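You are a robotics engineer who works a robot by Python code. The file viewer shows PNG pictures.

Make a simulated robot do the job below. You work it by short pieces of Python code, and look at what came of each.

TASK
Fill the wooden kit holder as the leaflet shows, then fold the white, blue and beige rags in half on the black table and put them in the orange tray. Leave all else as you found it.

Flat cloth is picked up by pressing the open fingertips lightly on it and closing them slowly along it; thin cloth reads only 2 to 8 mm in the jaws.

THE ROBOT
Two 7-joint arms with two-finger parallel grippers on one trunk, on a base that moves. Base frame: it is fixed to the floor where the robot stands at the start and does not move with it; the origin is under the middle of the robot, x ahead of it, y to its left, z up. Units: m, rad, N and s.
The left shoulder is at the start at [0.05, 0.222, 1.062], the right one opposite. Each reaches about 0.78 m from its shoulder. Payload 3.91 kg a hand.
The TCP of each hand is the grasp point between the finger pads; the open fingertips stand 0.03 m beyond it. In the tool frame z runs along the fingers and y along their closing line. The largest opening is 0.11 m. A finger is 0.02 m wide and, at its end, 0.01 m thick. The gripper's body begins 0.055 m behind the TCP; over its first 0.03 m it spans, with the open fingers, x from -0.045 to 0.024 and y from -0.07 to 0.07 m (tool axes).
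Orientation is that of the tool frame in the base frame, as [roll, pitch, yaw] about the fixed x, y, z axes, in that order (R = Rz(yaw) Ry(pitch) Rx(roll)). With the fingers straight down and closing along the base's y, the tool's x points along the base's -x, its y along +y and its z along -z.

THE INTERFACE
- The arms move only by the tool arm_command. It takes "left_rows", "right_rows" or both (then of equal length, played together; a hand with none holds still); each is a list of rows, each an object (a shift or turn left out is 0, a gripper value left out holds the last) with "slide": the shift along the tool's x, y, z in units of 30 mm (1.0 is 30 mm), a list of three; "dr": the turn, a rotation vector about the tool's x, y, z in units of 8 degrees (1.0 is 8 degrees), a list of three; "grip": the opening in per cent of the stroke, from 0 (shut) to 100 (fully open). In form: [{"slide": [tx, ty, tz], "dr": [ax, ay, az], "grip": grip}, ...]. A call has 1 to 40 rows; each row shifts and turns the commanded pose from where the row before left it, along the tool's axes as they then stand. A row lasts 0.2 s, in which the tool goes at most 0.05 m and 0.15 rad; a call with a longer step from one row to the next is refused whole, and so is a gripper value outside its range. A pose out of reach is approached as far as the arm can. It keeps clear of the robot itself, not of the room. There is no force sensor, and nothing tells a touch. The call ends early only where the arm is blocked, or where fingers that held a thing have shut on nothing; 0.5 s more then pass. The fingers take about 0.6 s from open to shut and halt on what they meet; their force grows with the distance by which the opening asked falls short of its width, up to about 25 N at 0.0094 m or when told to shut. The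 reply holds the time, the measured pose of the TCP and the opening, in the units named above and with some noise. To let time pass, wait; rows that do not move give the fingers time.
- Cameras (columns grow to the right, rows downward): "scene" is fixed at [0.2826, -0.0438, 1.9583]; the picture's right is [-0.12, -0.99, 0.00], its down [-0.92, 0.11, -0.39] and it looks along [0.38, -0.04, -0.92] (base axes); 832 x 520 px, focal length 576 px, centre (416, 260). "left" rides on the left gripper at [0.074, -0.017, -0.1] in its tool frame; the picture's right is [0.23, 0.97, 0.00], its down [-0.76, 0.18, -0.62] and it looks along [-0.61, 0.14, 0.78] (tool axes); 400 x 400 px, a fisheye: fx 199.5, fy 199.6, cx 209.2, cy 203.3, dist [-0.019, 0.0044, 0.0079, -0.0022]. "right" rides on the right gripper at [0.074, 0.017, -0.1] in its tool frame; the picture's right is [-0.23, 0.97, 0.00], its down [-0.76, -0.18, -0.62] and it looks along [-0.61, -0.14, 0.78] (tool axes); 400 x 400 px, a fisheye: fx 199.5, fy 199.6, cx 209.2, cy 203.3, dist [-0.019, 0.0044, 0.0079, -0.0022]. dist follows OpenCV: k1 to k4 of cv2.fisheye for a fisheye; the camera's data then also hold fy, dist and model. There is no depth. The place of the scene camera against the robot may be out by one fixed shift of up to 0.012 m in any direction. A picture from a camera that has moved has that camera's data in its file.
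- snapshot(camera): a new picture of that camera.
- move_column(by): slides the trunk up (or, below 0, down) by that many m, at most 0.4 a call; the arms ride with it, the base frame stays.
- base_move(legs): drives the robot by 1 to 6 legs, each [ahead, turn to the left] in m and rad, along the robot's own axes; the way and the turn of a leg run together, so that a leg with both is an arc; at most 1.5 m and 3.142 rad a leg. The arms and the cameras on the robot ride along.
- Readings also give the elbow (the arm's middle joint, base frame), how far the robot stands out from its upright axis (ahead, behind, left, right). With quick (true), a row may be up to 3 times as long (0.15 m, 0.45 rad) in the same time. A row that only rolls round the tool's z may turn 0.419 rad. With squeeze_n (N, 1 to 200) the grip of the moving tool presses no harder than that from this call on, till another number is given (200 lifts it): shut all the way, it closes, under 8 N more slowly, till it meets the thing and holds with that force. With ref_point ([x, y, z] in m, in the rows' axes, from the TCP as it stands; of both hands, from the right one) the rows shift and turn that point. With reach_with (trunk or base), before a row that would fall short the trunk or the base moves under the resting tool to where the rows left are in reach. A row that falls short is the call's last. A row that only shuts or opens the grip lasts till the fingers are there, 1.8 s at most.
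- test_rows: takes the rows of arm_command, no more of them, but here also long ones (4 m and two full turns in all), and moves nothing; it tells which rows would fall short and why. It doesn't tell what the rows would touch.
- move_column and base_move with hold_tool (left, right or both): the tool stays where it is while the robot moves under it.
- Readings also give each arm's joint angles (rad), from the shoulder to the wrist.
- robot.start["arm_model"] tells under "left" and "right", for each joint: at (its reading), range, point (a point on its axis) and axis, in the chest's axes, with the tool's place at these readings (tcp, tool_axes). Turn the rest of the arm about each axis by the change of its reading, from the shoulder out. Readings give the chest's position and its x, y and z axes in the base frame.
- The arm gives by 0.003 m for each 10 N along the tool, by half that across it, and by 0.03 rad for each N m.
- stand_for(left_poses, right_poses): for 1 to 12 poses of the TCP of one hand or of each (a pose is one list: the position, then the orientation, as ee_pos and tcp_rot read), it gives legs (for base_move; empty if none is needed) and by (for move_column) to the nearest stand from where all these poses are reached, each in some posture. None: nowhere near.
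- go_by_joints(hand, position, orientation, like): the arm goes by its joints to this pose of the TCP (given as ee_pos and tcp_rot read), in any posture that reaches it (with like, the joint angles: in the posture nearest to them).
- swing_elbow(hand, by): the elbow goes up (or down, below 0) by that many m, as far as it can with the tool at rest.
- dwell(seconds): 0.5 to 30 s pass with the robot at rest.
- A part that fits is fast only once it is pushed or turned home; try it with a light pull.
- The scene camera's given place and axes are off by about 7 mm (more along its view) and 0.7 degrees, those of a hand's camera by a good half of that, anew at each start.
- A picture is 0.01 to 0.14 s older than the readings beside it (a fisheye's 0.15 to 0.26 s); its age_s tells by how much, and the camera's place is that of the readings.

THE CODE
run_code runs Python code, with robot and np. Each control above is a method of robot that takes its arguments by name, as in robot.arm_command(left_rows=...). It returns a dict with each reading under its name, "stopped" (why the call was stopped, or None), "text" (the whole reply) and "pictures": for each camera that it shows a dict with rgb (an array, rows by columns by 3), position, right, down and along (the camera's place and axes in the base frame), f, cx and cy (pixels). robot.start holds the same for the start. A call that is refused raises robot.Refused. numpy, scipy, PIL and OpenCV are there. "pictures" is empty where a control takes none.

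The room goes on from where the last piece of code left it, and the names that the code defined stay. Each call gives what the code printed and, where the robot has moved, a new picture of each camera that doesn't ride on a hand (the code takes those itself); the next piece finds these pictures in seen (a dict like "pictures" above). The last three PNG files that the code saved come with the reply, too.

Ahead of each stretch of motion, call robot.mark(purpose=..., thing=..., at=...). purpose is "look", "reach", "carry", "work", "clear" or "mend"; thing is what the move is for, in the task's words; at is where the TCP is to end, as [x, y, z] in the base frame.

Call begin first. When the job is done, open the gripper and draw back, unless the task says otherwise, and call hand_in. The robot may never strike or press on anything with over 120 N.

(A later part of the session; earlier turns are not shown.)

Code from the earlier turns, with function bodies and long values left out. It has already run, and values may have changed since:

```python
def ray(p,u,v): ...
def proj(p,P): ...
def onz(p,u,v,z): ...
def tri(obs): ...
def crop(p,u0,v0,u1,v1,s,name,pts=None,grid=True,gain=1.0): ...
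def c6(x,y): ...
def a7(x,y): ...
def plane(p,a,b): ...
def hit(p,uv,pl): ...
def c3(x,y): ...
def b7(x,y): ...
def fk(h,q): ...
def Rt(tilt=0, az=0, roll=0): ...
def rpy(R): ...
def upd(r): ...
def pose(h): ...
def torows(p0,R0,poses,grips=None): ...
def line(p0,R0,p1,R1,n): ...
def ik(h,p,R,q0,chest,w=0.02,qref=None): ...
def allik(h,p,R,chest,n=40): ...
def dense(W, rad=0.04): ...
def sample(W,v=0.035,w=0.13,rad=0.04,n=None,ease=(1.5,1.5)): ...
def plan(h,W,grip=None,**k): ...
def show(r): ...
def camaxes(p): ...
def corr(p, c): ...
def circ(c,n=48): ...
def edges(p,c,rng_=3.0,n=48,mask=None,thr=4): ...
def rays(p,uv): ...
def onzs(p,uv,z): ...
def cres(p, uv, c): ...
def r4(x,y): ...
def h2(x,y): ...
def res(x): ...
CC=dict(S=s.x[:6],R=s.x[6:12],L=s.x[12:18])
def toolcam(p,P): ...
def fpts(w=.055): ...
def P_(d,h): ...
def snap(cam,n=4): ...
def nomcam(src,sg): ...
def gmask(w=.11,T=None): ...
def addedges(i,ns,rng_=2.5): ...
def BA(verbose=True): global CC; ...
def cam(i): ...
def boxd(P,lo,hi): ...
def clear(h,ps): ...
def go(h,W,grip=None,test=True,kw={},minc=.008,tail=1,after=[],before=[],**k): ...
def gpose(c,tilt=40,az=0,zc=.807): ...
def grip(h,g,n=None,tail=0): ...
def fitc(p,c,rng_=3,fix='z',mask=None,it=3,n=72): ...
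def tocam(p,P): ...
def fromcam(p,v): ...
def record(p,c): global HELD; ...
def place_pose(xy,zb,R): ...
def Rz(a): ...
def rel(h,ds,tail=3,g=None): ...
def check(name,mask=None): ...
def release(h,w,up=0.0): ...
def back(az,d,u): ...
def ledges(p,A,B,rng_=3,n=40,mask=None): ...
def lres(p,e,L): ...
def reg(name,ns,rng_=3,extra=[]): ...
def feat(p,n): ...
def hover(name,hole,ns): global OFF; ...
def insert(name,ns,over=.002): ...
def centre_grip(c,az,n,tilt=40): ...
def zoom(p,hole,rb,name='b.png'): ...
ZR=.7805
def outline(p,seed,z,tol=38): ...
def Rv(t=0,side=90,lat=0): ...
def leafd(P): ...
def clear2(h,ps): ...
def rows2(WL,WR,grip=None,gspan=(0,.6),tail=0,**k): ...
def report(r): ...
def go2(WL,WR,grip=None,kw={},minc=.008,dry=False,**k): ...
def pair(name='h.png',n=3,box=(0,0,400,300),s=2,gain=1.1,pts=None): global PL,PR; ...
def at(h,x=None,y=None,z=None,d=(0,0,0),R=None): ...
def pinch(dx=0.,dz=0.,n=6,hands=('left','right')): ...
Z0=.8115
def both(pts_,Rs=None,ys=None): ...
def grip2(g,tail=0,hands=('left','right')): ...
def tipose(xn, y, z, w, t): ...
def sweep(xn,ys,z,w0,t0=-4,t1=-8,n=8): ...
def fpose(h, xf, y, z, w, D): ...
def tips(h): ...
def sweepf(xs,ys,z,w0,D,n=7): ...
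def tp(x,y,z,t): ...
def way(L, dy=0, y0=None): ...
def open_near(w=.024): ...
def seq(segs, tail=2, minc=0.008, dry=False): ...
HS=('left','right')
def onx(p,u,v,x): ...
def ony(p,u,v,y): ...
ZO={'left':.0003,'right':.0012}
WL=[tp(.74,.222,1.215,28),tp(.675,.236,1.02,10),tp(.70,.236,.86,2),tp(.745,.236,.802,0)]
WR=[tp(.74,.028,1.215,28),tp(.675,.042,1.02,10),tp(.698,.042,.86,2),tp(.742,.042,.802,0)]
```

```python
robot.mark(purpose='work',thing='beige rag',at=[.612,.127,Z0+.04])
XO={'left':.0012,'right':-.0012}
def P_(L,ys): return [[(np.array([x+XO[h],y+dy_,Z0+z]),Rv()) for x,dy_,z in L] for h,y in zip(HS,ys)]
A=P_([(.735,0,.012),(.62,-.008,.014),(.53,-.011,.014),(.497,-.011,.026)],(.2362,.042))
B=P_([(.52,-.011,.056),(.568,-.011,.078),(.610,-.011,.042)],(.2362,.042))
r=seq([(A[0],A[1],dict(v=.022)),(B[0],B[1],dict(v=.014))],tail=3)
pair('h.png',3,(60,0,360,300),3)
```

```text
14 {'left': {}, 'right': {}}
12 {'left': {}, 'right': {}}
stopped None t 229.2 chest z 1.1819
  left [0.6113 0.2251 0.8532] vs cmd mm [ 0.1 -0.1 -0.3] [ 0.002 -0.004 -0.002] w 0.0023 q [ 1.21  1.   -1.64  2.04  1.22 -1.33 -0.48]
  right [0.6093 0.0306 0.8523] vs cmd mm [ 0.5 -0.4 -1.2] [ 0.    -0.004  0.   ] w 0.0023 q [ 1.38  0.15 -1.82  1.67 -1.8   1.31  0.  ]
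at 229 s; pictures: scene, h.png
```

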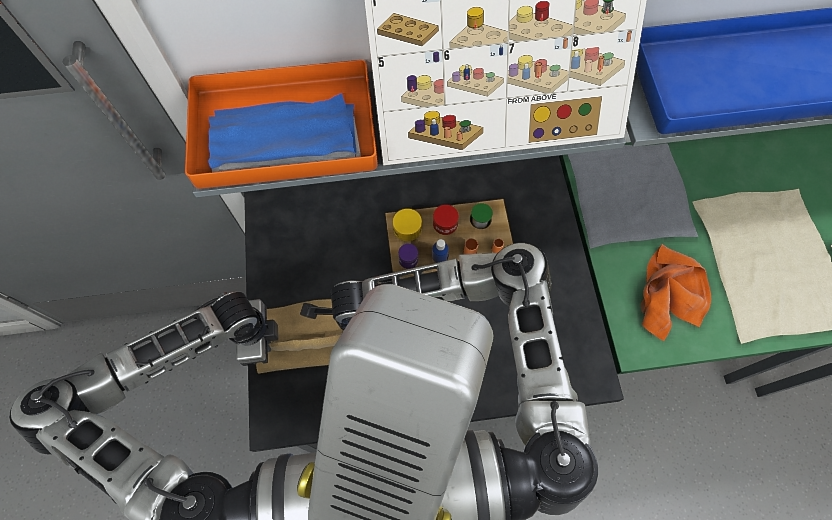

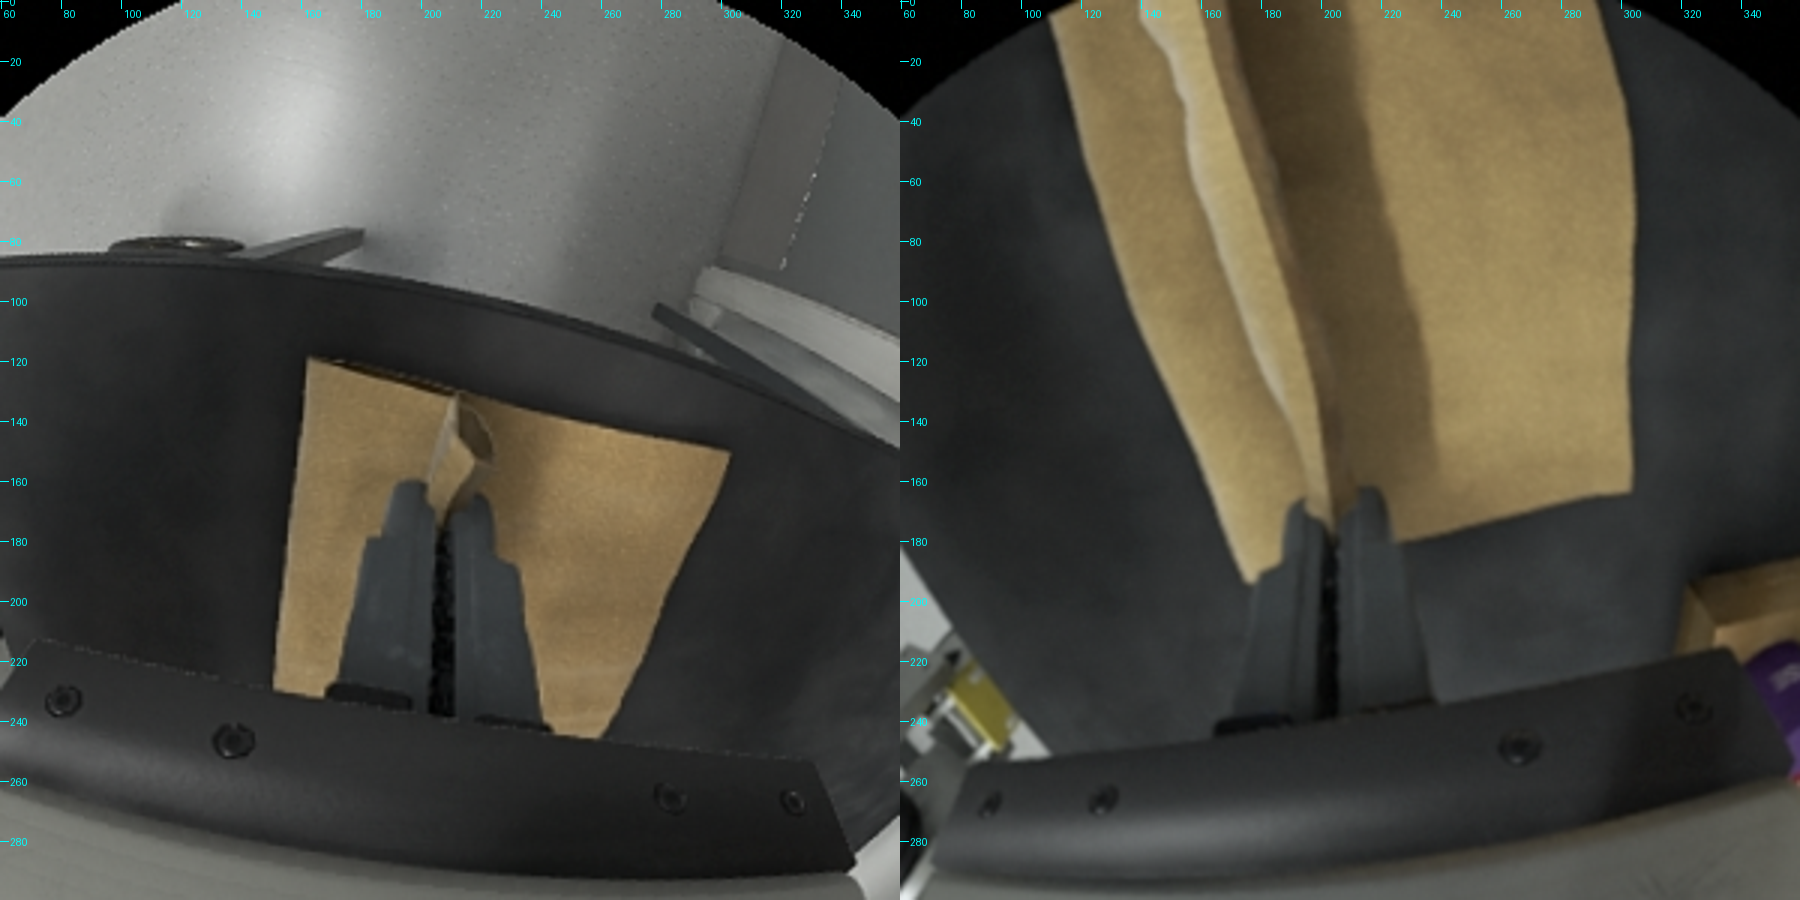

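```python
for uv in [(162,118),(156,175),(151,228),(303,151),(283,192),(261,244)]: print('L',uv,np.round(onz(PL,*uv,.782),4))
for uv in [(110,8),(136,100),(160,155),(175,194),(294,5),(304,70),(302,125),(304,163)]: print('R',uv,np.round(onz(PR,*uv,.782),4))
```

```text
L (162, 118) [0.5659 0.2492 0.782 ]
L (156, 175) [0.5666 0.1897 0.782 ]
L (151, 228) [0.5647 0.1114 0.782 ]
L (303, 151) [0.7026 0.2512 0.782 ]
L (283, 192) [0.7023 0.1998 0.782 ]
L (261, 244) [0.7117 0.1133 0.782 ]
R (110, 8) [0.5653 0.1888 0.782 ]
R (136, 100) [0.5629 0.0962 0.782 ]
R (160, 155) [0.5666 0.039  0.782 ]
R (175, 194) [ 0.5664 -0.0077  0.782 ]
R (294, 5) [0.711  0.1547 0.782 ]
R (304, 70) [0.7096 0.094  0.782 ]
R (302, 125) [0.7032 0.0422 0.782 ]
R (304, 163) [0.7051 0.0009 0.782 ]
at 229 s; pictures: none, as the robot has not moved
```

```python
r=seq([([at('left',x=.635,z=Z0+.032),at('left',x=.657,z=Z0+.02)],[at('right',x=.634,z=Z0+.032),at('right',x=.656,z=Z0+.02)],dict(n=5)),
       ([at('left',x=.672,z=Z0+.016)],[at('right',x=.671,z=Z0+.016)],dict(n=4,grip=52,gspan=(0,1)))],tail=3)
pair('h.png',3,(60,0,360,300),3)
```

```text
5 {'left': {}, 'right': {}}
4 {'left': {}, 'right': {}}
stopped None t 231.7 chest z 1.1819
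  left [0.6716 0.2244 0.8278] vs cmd mm [-0.4 -0.8  0.3] [ 0.002 -0.007 -0.002] w 0.0577 q [ 1.19  0.86 -1.62  1.75  1.25 -1.29 -0.63]
  right [0.6716 0.0301 0.8269] vs cmd mm [ 0.6 -0.9 -0.6] [-0.002 -0.006  0.   ] w 0.0574 q [ 1.33  0.1  -1.82  1.37 -1.77  1.27 -0.23]
at 232 s; pictures: scene, h.png
```

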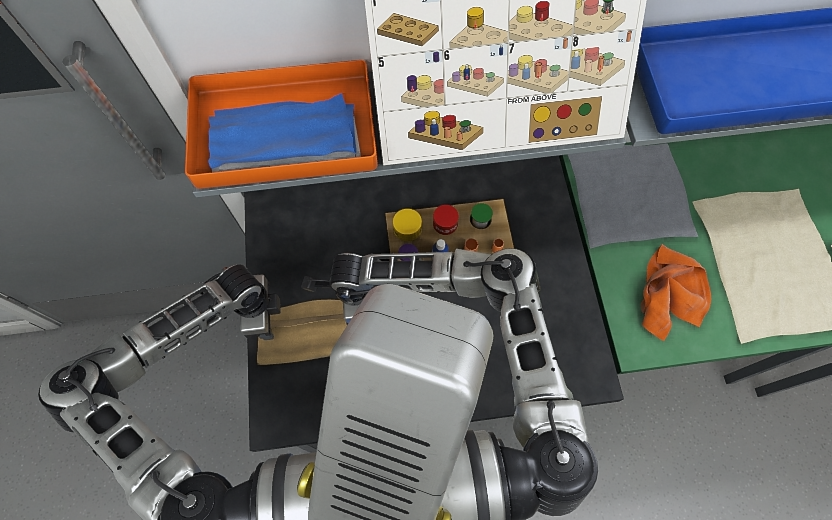

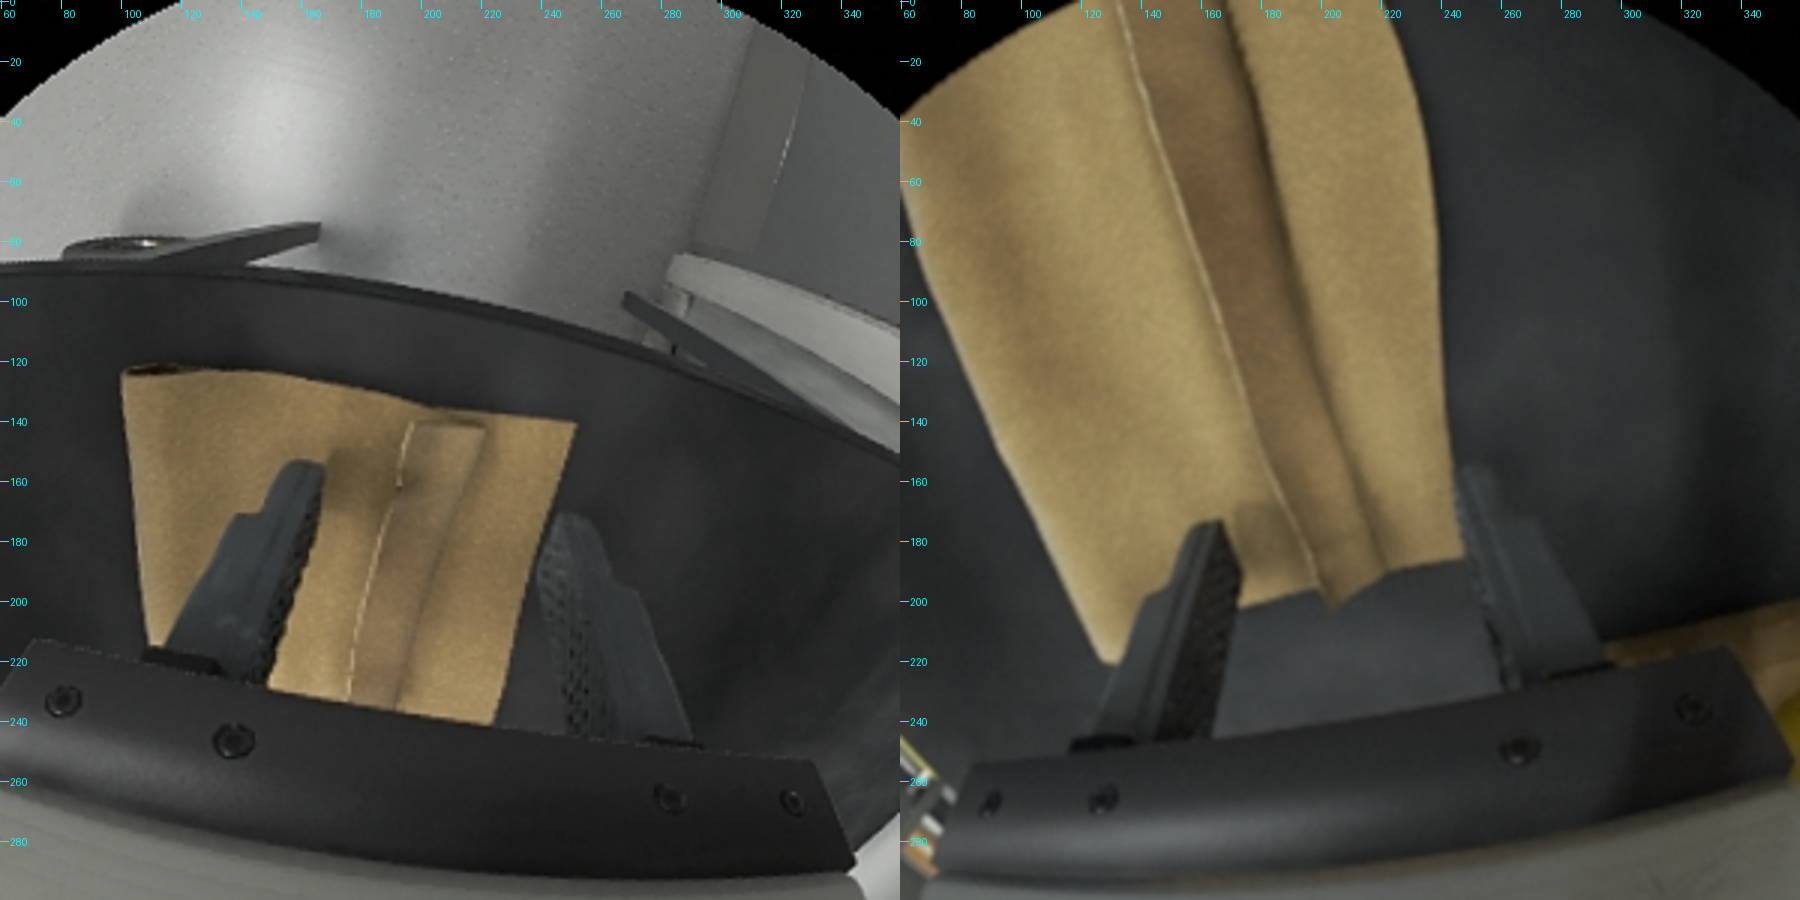

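```python
print(np.round([onz(PL,190,168,.788),onz(PL,214,170,.786),onz(PR,183,160,.788),onz(PR,211,158,.786)],4))
r=seq([([at('left',x=.674,z=Z0+.005)],[at('right',x=.673,z=Z0+.005)],dict(n=3)),
       ([at('left',x=.719,z=Z0+.005)],[at('right',x=.719,z=Z0+.005)],dict(n=9,grip=27,gspan=(0,1))),
       ([at('left',x=.721,z=Z0+.02),at('left',x=.675,z=Z0+.05)],[at('right',x=.721,z=Z0+.02),at('right',x=.675,z=Z0+.05)],dict(n=5,grip=35.5,gspan=(.3,1)))],tail=3)
pair('h.png',3,(60,0,360,300),3)
```

```text
[[0.6592 0.221  0.788 ]
 [0.6784 0.2223 0.786 ]
 [0.6563 0.0417 0.788 ]
 [0.6775 0.0373 0.786 ]]
3 {'left': {}, 'right': {}}
9 {'left': {}, 'right': {}}
5 {'left': {}, 'right': {}}
stopped None t 235.8 chest z 1.181
  left [0.6745 0.2251 0.8614] vs cmd mm [-0.5 -0.1 -0.1] [-0.    -0.007 -0.002] w 0.0397 q [ 1.26  0.88 -1.6   1.8   1.31 -1.35 -0.63]
  right [0.6748 0.0305 0.8614] vs cmd mm [-0.2 -0.5 -0.1] [-0.002 -0.011  0.002] w 0.0397 q [ 1.4   0.12 -1.78  1.43 -1.73  1.32 -0.22]
at 236 s; pictures: scene, h.png
```

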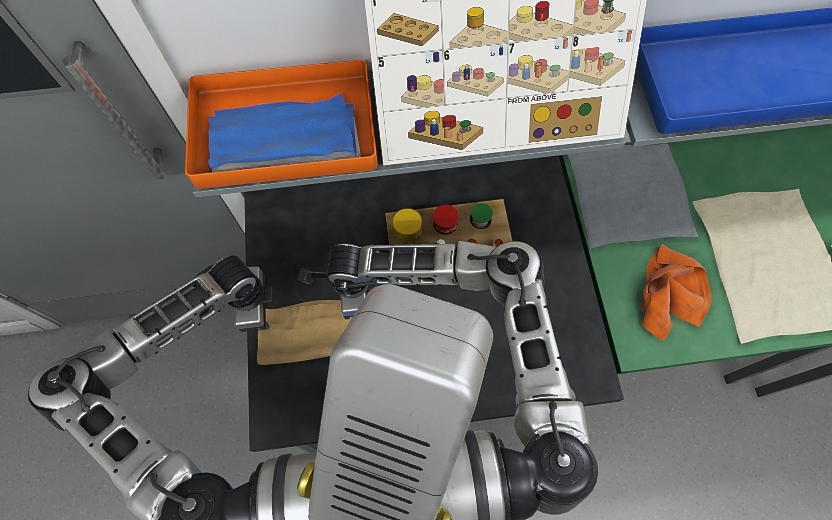

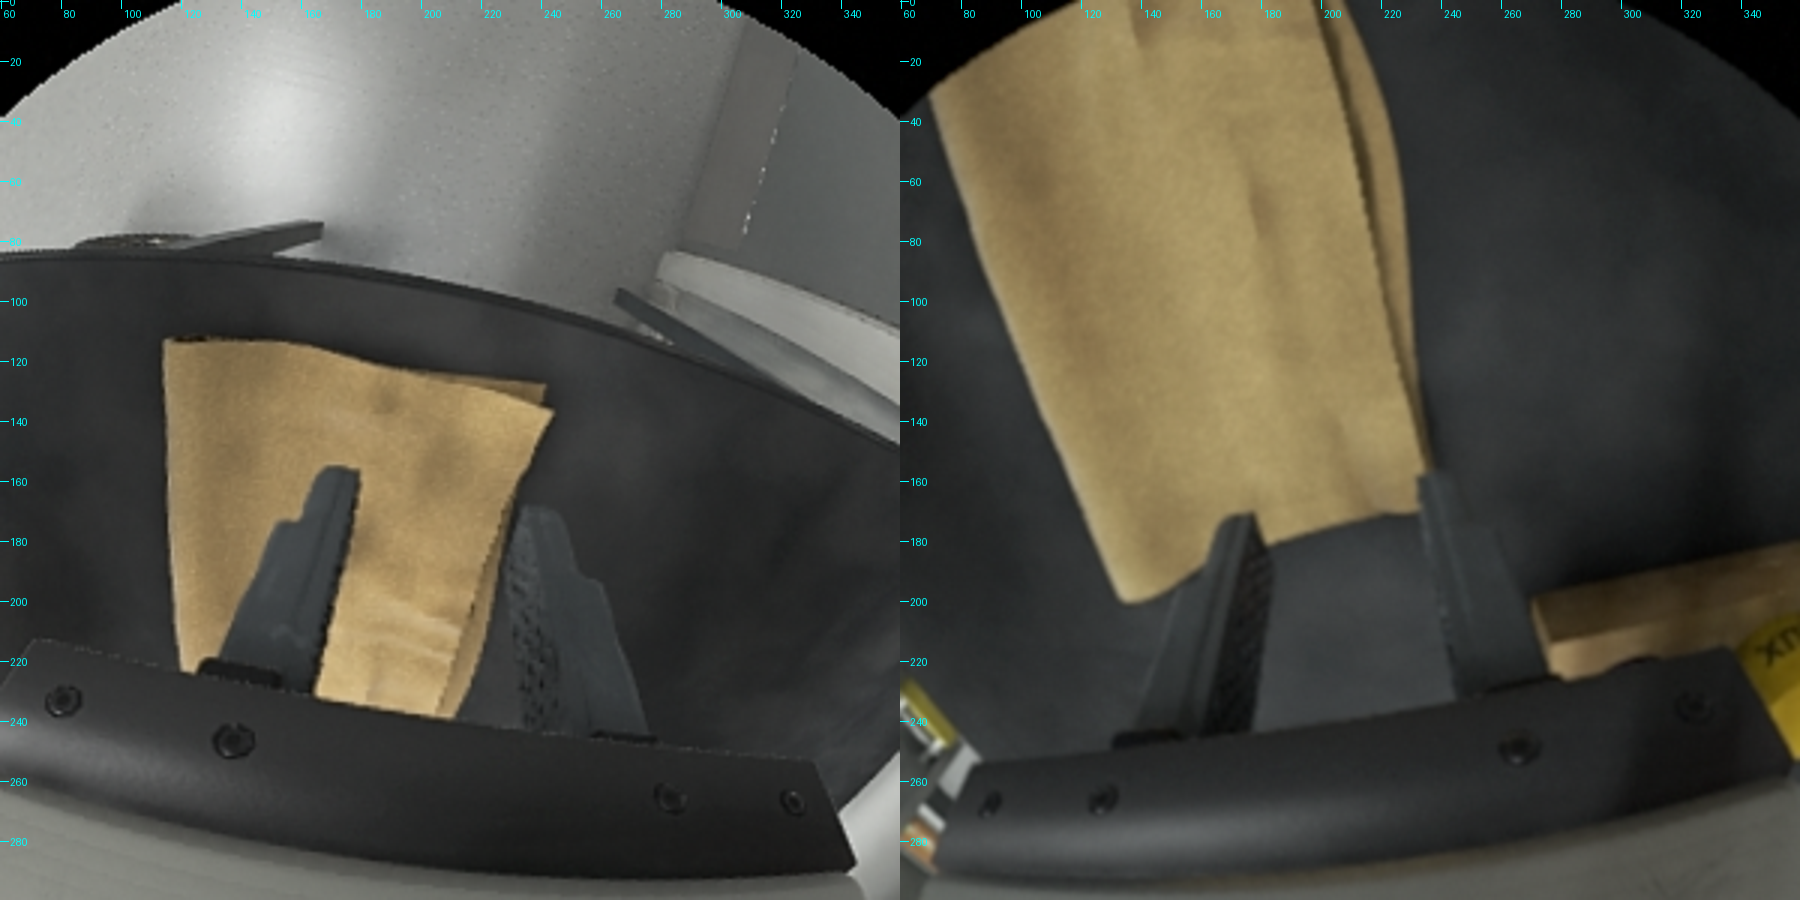

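```python
for uv in [(114,113),(115,140),(116,180),(120,222),(244,136),(241,128)]: print('L',uv,np.round(onz(PL,*uv,.784),4))
for uv in [(133,200),(122,172),(108,140),(87,88),(230,170)]: print('R',uv,np.round(onz(PR,*uv,.784),4))
```

```text
L (114, 113) [0.5802 0.2467 0.784 ]
L (115, 140) [0.5823 0.2186 0.784 ]
L (116, 180) [0.5826 0.1705 0.784 ]
L (120, 222) [0.5835 0.1042 0.784 ]
L (244, 136) [0.7051 0.2463 0.784 ]
L (241, 128) [0.7001 0.2532 0.784 ]
R (133, 200) [ 0.578  -0.0082  0.784 ]
R (122, 172) [0.582  0.0298 0.784 ]
R (108, 140) [0.5829 0.0686 0.784 ]
R (87, 88) [0.5827 0.1273 0.784 ]
R (230, 170) [0.6937 0.0033 0.784 ]
at 236 s; pictures: none, as the robot has not moved
```

```python
ZO={'left':.0006,'right':.0009}
xs=(.611,.611);ys=(.223,.029)
G=[fpose(h,x,y,.7813,.039,.0022) for h,x,y in zip(HS,xs,ys)]
robot.mark(purpose='reach',thing='beige rag',at=[.59,.126,.811])
W=[[(g[0]+[.01,0,.035],g[1]),(g[0]+[0,0,.012],g[1])] for g in G]
r=seq([(W[0],W[1],dict(n=7,grip=.039/.0011)),([G[0]],[G[1]],dict(n=4))],tail=3)
print(tips('left'),tips('right'))
pair('h.png',3,(110,80,310,280),4)
```

```text
7 {'left': {}, 'right': {}}
4 {'left': {}, 'right': {}}
stopped None t 238.7 chest z 1.1811
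  left [0.5901 0.2232 0.8115] vs cmd mm [-0.1  0.2  0.5] [ 0.005 -0.001 -0.002] w 0.0397 q [ 1.09  1.   -1.68  2.06  1.04 -1.25 -0.41]
  right [0.5902 0.0287 0.8116] vs cmd mm [-0.  -0.3  0.3] [-0.004 -0.007 -0.004] w 0.0397 q [ 1.3   0.14 -1.9   1.7  -1.95  1.26  0.1 ]
[[0.5716, 0.2234, 0.7806], [0.6113, 0.2233, 0.7824]] [[0.5719, 0.0286, 0.7806], [0.6115, 0.0285, 0.7826]]
at 239 s; pictures: scene, h.png
```

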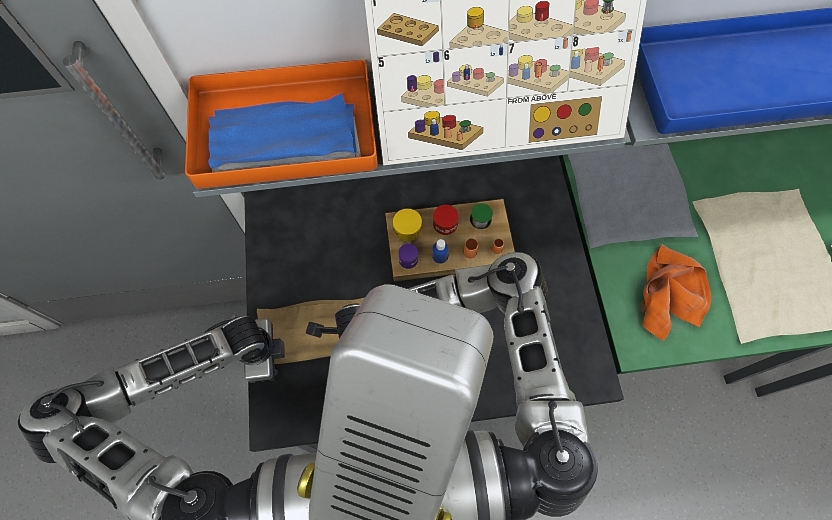

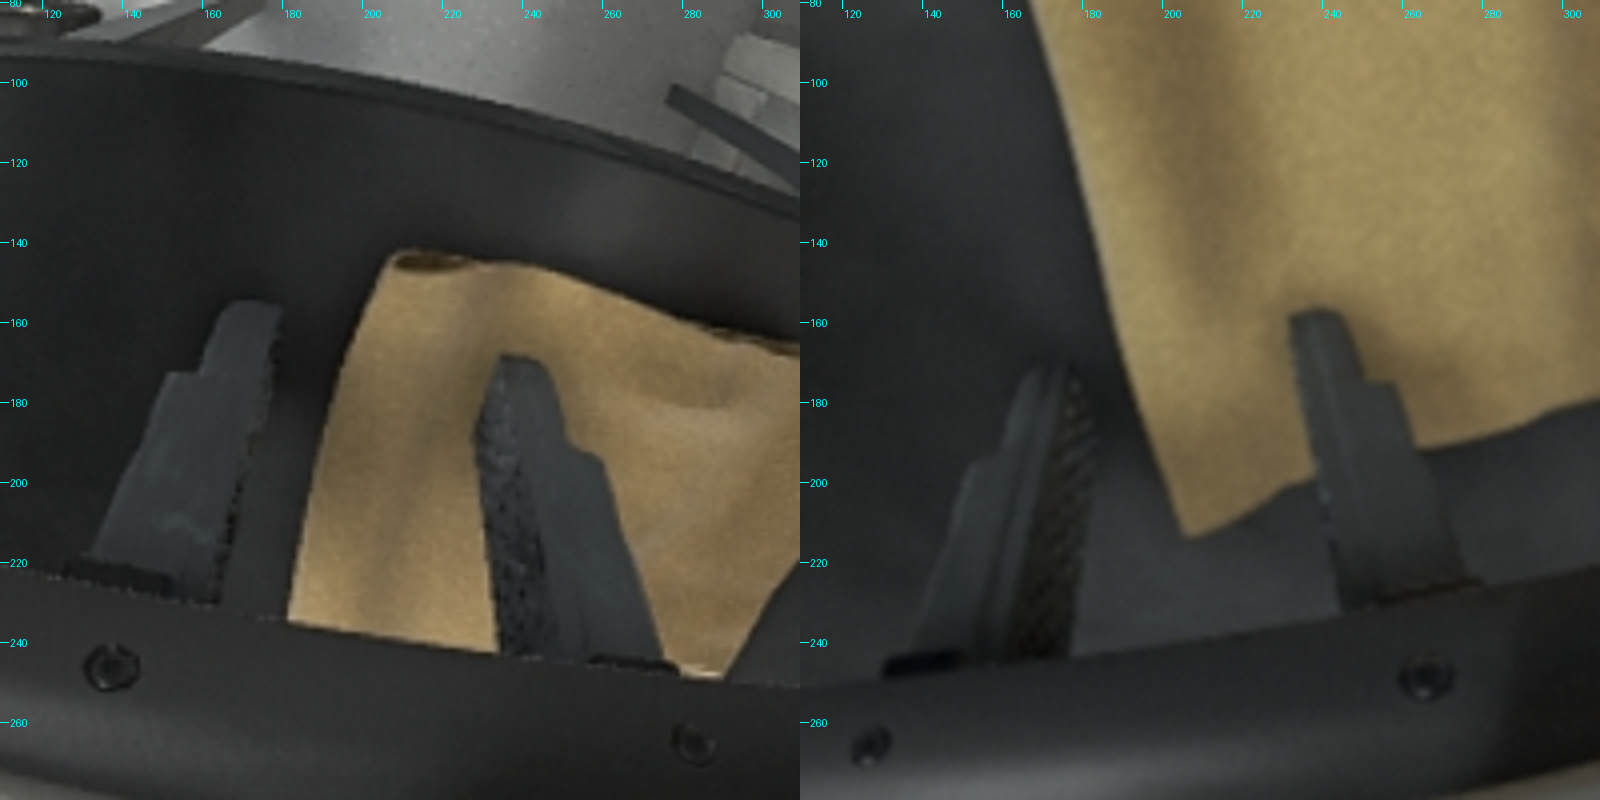

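```python
r=sweepf(xs,ys,.7804,.039,.0013)
pair('h.png',3,(110,80,310,280),4)
```

```text
stopped None t 241.2 chest z 1.1811
  left [0.6048 0.2219 0.8118] vs cmd mm [-1.3 -1.1  1.1] [ 0.007 -0.    -0.002] w 0.0081 q [ 1.1   0.98 -1.67  2.02  1.04 -1.24 -0.43]
  right [0.604  0.0297 0.8117] vs cmd mm [-2.1  0.7  0.6] [ 0.003 -0.002 -0.004] w 0.0078 q [ 1.31  0.13 -1.89  1.66 -1.94  1.25  0.07]
[[0.6027, 0.2221, 0.7816], [0.6108, 0.2221, 0.7821]] [[0.602, 0.0298, 0.7815], [0.6098, 0.0298, 0.782]]
at 241 s; pictures: scene, h.png
```

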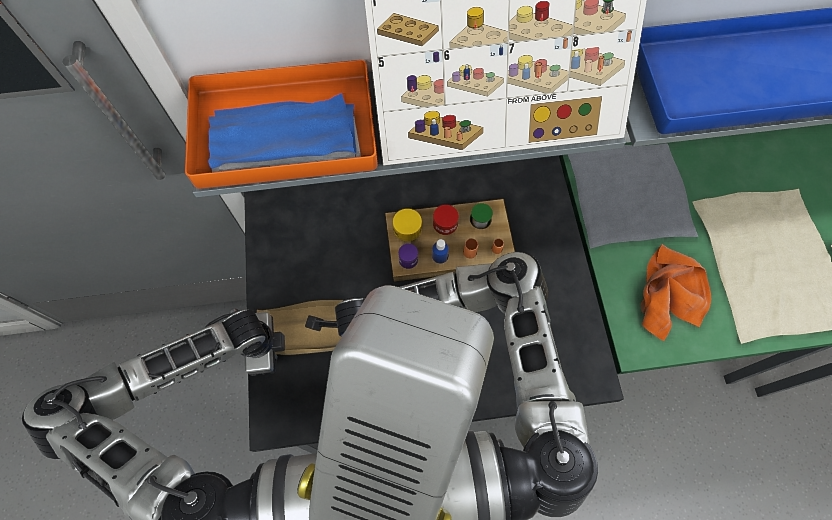

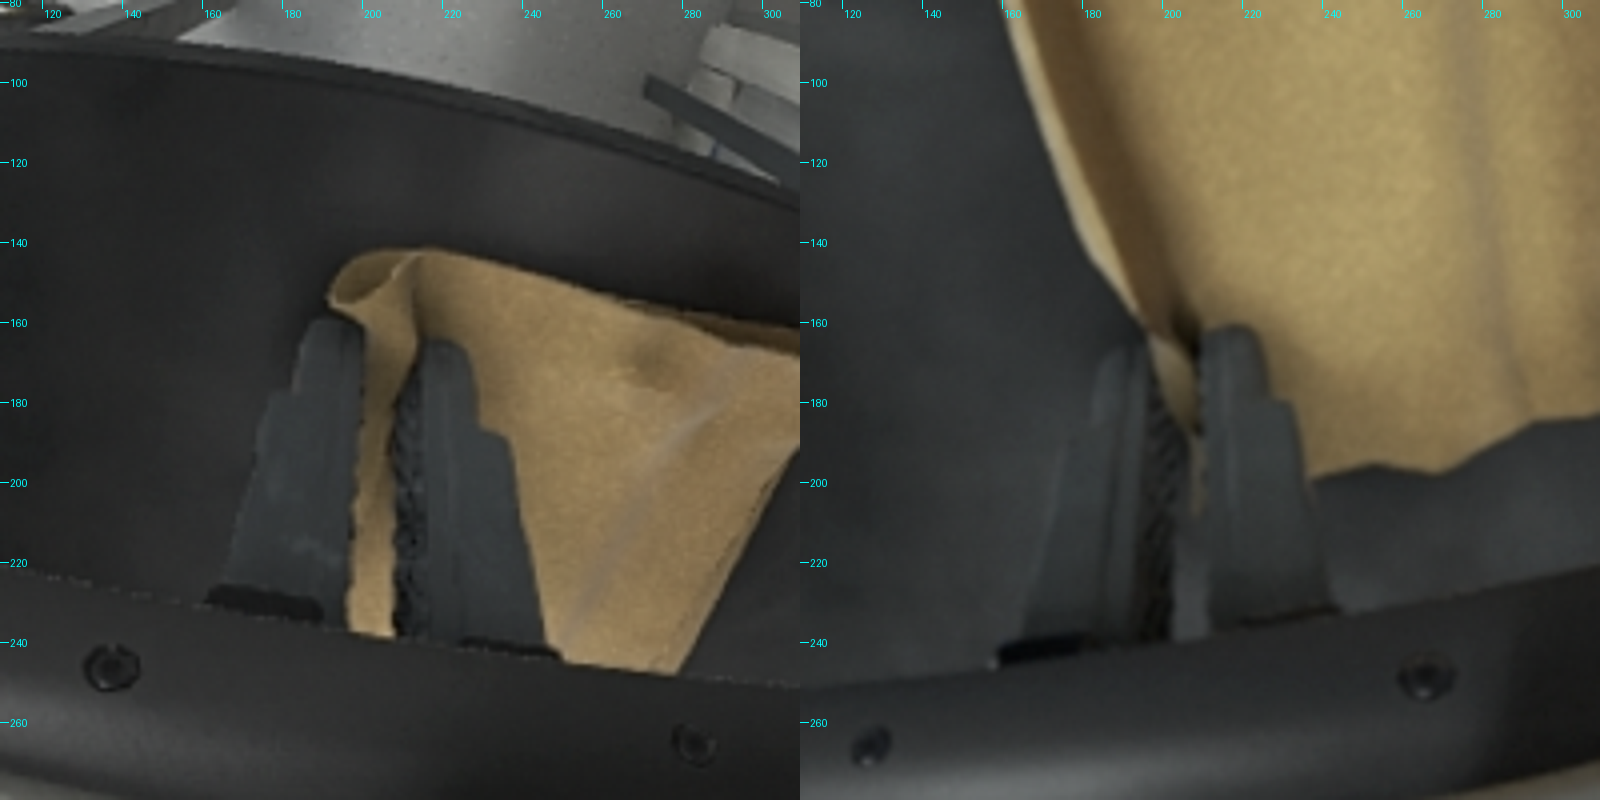

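```python
robot.mark(purpose='carry',thing='beige rag',at=[.855,.114,1.18])
Y0=(.2225,.0295)
W=way([(.614,0,.83,2),(.62,-.003,.885,5),(.622,-.006,.94,8)],y0=Y0)
r=go2(*W,v=.022,tail=2)
pair('h.png',3,(60,0,360,300),3)
```

```text
rows 11 {'left': {}, 'right': {}}
stopped None t 243.5 chest z 1.1819
  left [0.6175 0.2154 0.9697] vs cmd mm [-0.3 -1.1 -0. ] [ 0.004 -0.002 -0.002] w 0.0078 q [ 1.4   1.06 -1.48  2.23  1.34 -1.53 -0.4 ]
  right [0.6168 0.0235 0.9691] vs cmd mm [-1.   0.  -0.6] [-0.003 -0.003 -0.004] w 0.0075 q [ 1.61  0.2  -1.69  1.87 -1.71  1.48  0.11]
at 244 s; pictures: scene, h.png
```

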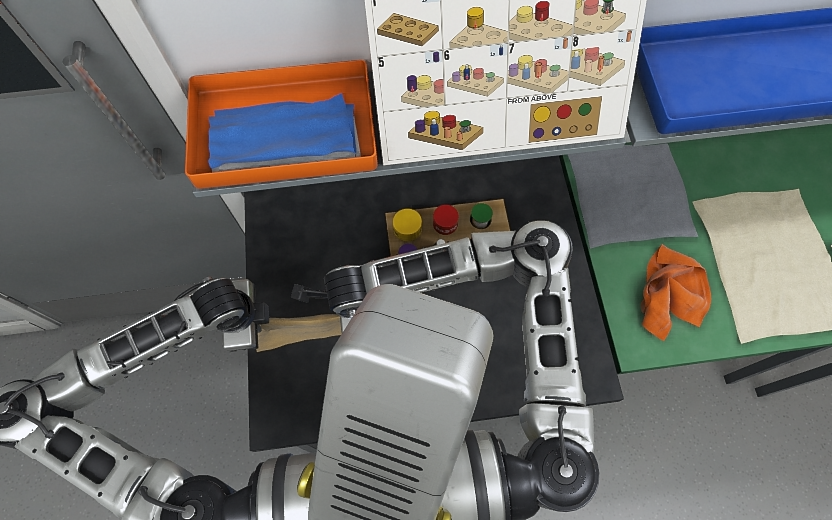

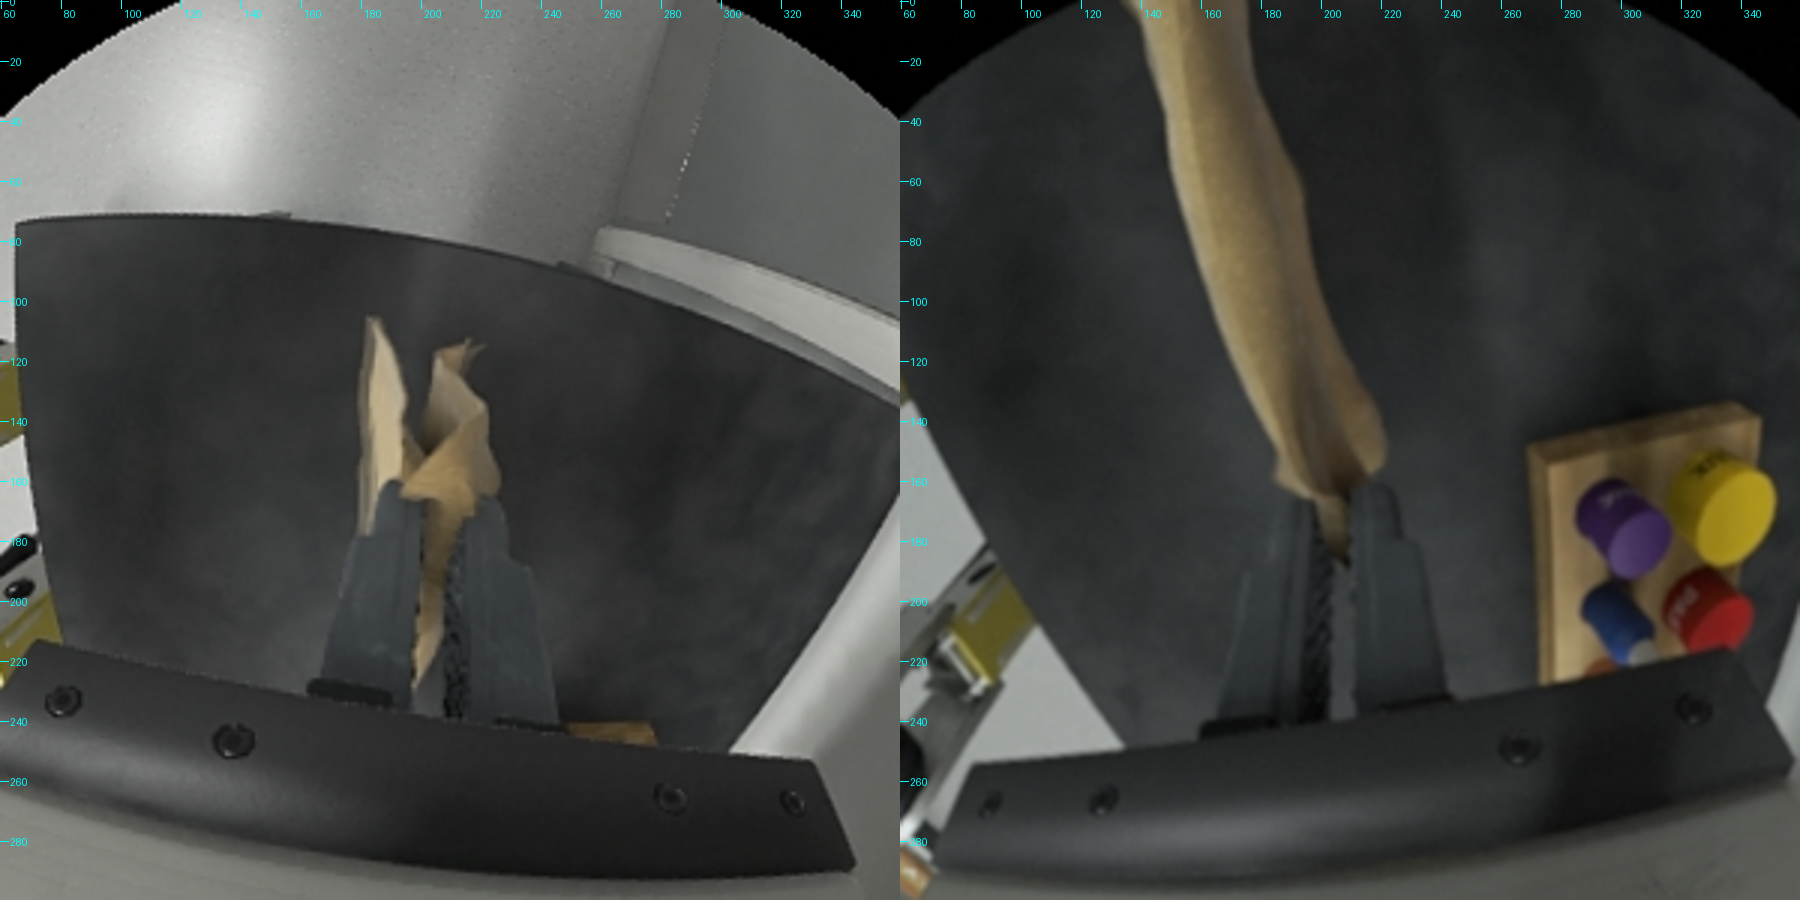

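```python
dy=-.0125
W=way([(.668,dy,1.14,25),(.75,dy,1.315,45),(.87,dy,1.315,55),(.965,dy,1.292,63),(.978,dy,1.266,66)],y0=Y0)
r=go2(*W,v=.034,tail=4)
pair('h.png',4,(60,40,320,280),3,gain=1.3)
s=corr(snap('scene',3),CC['S']);crop(s,170,20,400,220,5,'s.png')
```

```text
rows 24 {'left': {}, 'right': {'body-leaf': 0.026}}
stopped None t 249.8 chest z 1.1812
  left [0.9494 0.206  1.279 ] vs cmd mm [-1.2 -4.   0.8] [ 0.004  0.    -0.002] w 0.0029 q [ 1.79  0.53 -1.32  1.18  0.89 -1.05 -0.84]
  right [0.9484 0.0166 1.2782] vs cmd mm [-2.2 -0.4 -0. ] [-0.002 -0.004  0.002] w 0.0026 q [ 1.95 -0.07 -1.64  0.75 -2.16  1.04 -0.55]
at 251 s; pictures: scene, h.png, s.png
```

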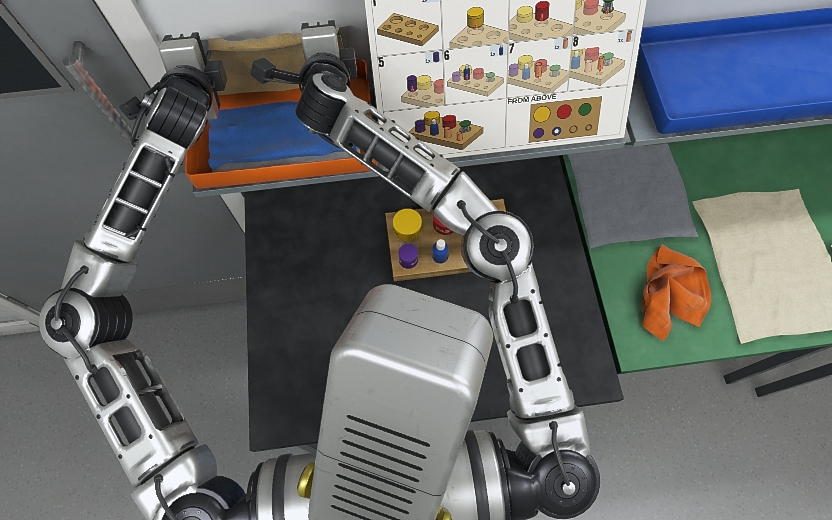

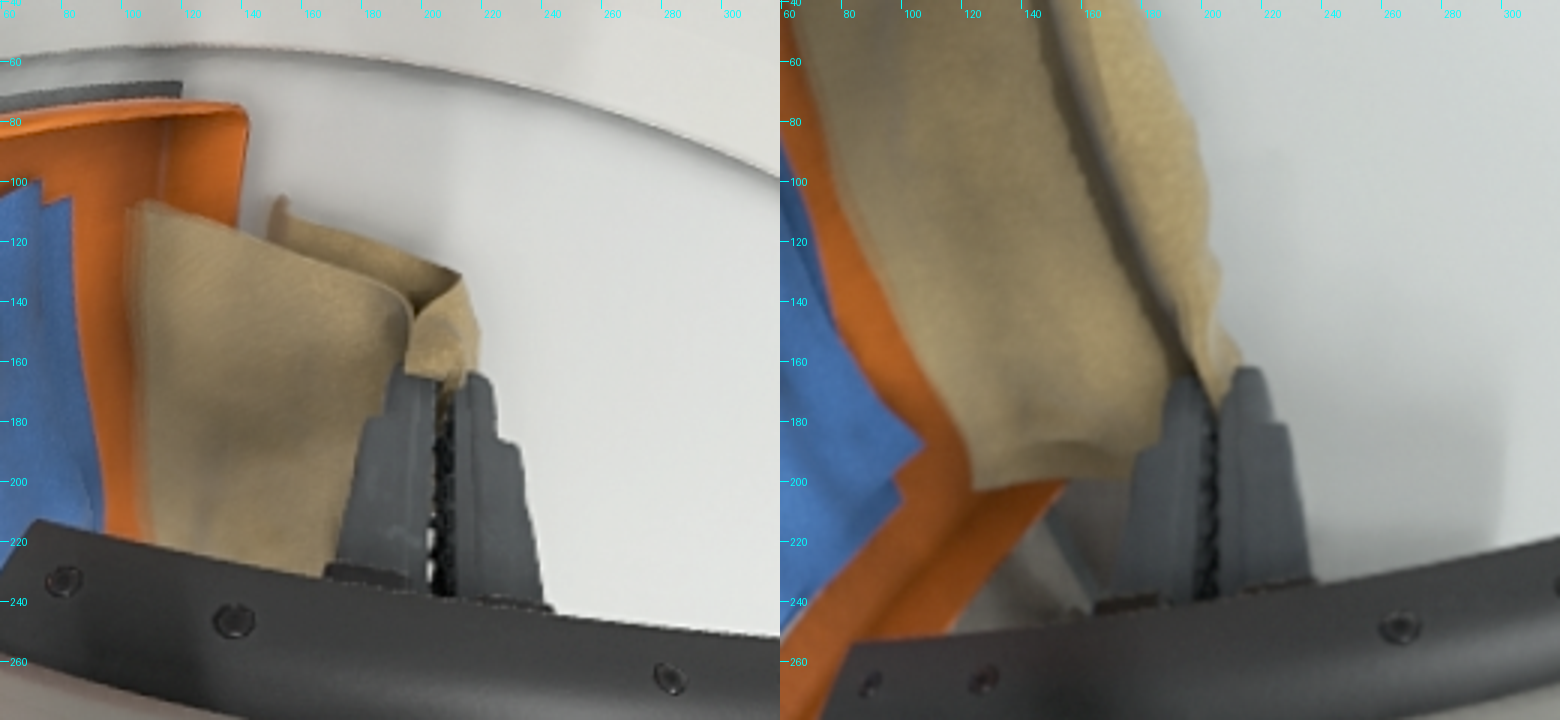

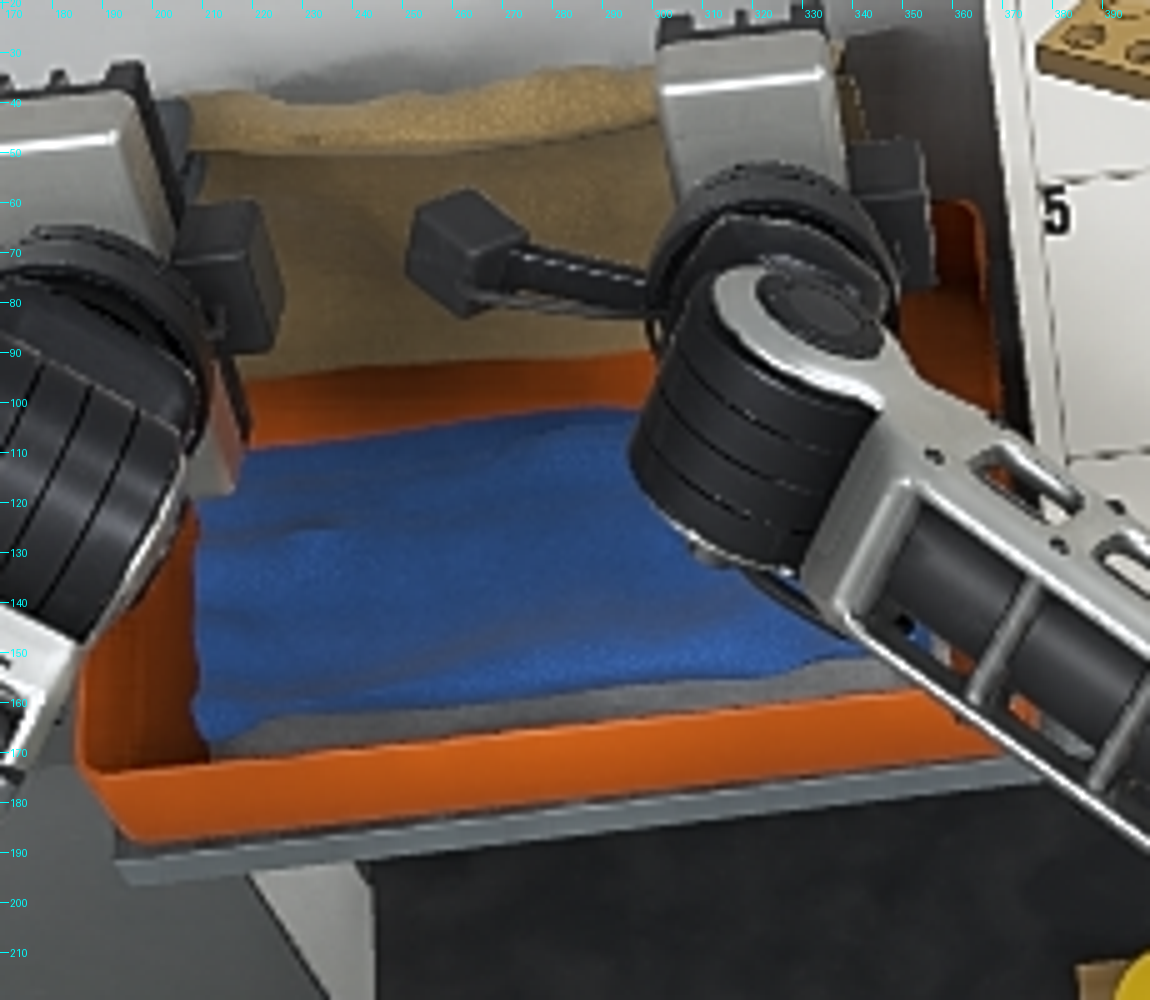

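```python
pair('h.png',2,(60,40,320,280),3,gain=1.3)
s=corr(snap('scene',2),CC['S'])
for x in (.97,.98,.99,1.0):
    print(x,'S',[np.round(onx(s,*q,x)[1:],3).tolist() for q in[(221,95),(260,92),(298,90)]],'\n   L',[np.round(onx(PL,*q,x)[1:],3).tolist() for q in[(105,107),(105,160),(108,215),(153,104)]],'\n   R',[np.round(onx(PR,*q,x)[1:],3).tolist() for q in[(67,50),(80,100),(103,155),(120,182),(124,203)]])
crop(PL,90,80,240,190,8,'a.png',gain=1.3)
```

```text
0.97 S [[0.213, 1.152], [0.146, 1.15], [0.081, 1.145]] 
   L [[0.236, 1.161], [0.181, 1.161], [0.101, 1.156], [0.248, 1.217]] 
   R [[0.157, 1.167], [0.106, 1.16], [0.044, 1.159], [0.011, 1.165], [-0.019, 1.151]]
0.98 S [[0.217, 1.14], [0.149, 1.138], [0.083, 1.133]] 
   L [[0.232, 1.149], [0.172, 1.148], [0.086, 1.143], [0.245, 1.209]] 
   R [[0.164, 1.151], [0.107, 1.143], [0.04, 1.142], [0.003, 1.149], [-0.03, 1.133]]
0.99 S [[0.22, 1.129], [0.152, 1.126], [0.085, 1.121]] 
   L [[0.229, 1.136], [0.164, 1.136], [0.071, 1.13], [0.242, 1.202]] 
   R [[0.17, 1.135], [0.109, 1.126], [0.036, 1.125], [-0.004, 1.133], [-0.04, 1.116]]
1.0 S [[0.224, 1.117], [0.155, 1.114], [0.087, 1.11]] 
   L [[0.225, 1.124], [0.156, 1.123], [0.056, 1.117], [0.24, 1.194]] 
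   R [[0.177, 1.119], [0.11, 1.11], [0.032, 1.108], [-0.011, 1.117], [-0.05, 1.098]]
at 251 s; pictures: h.png, a.png
```

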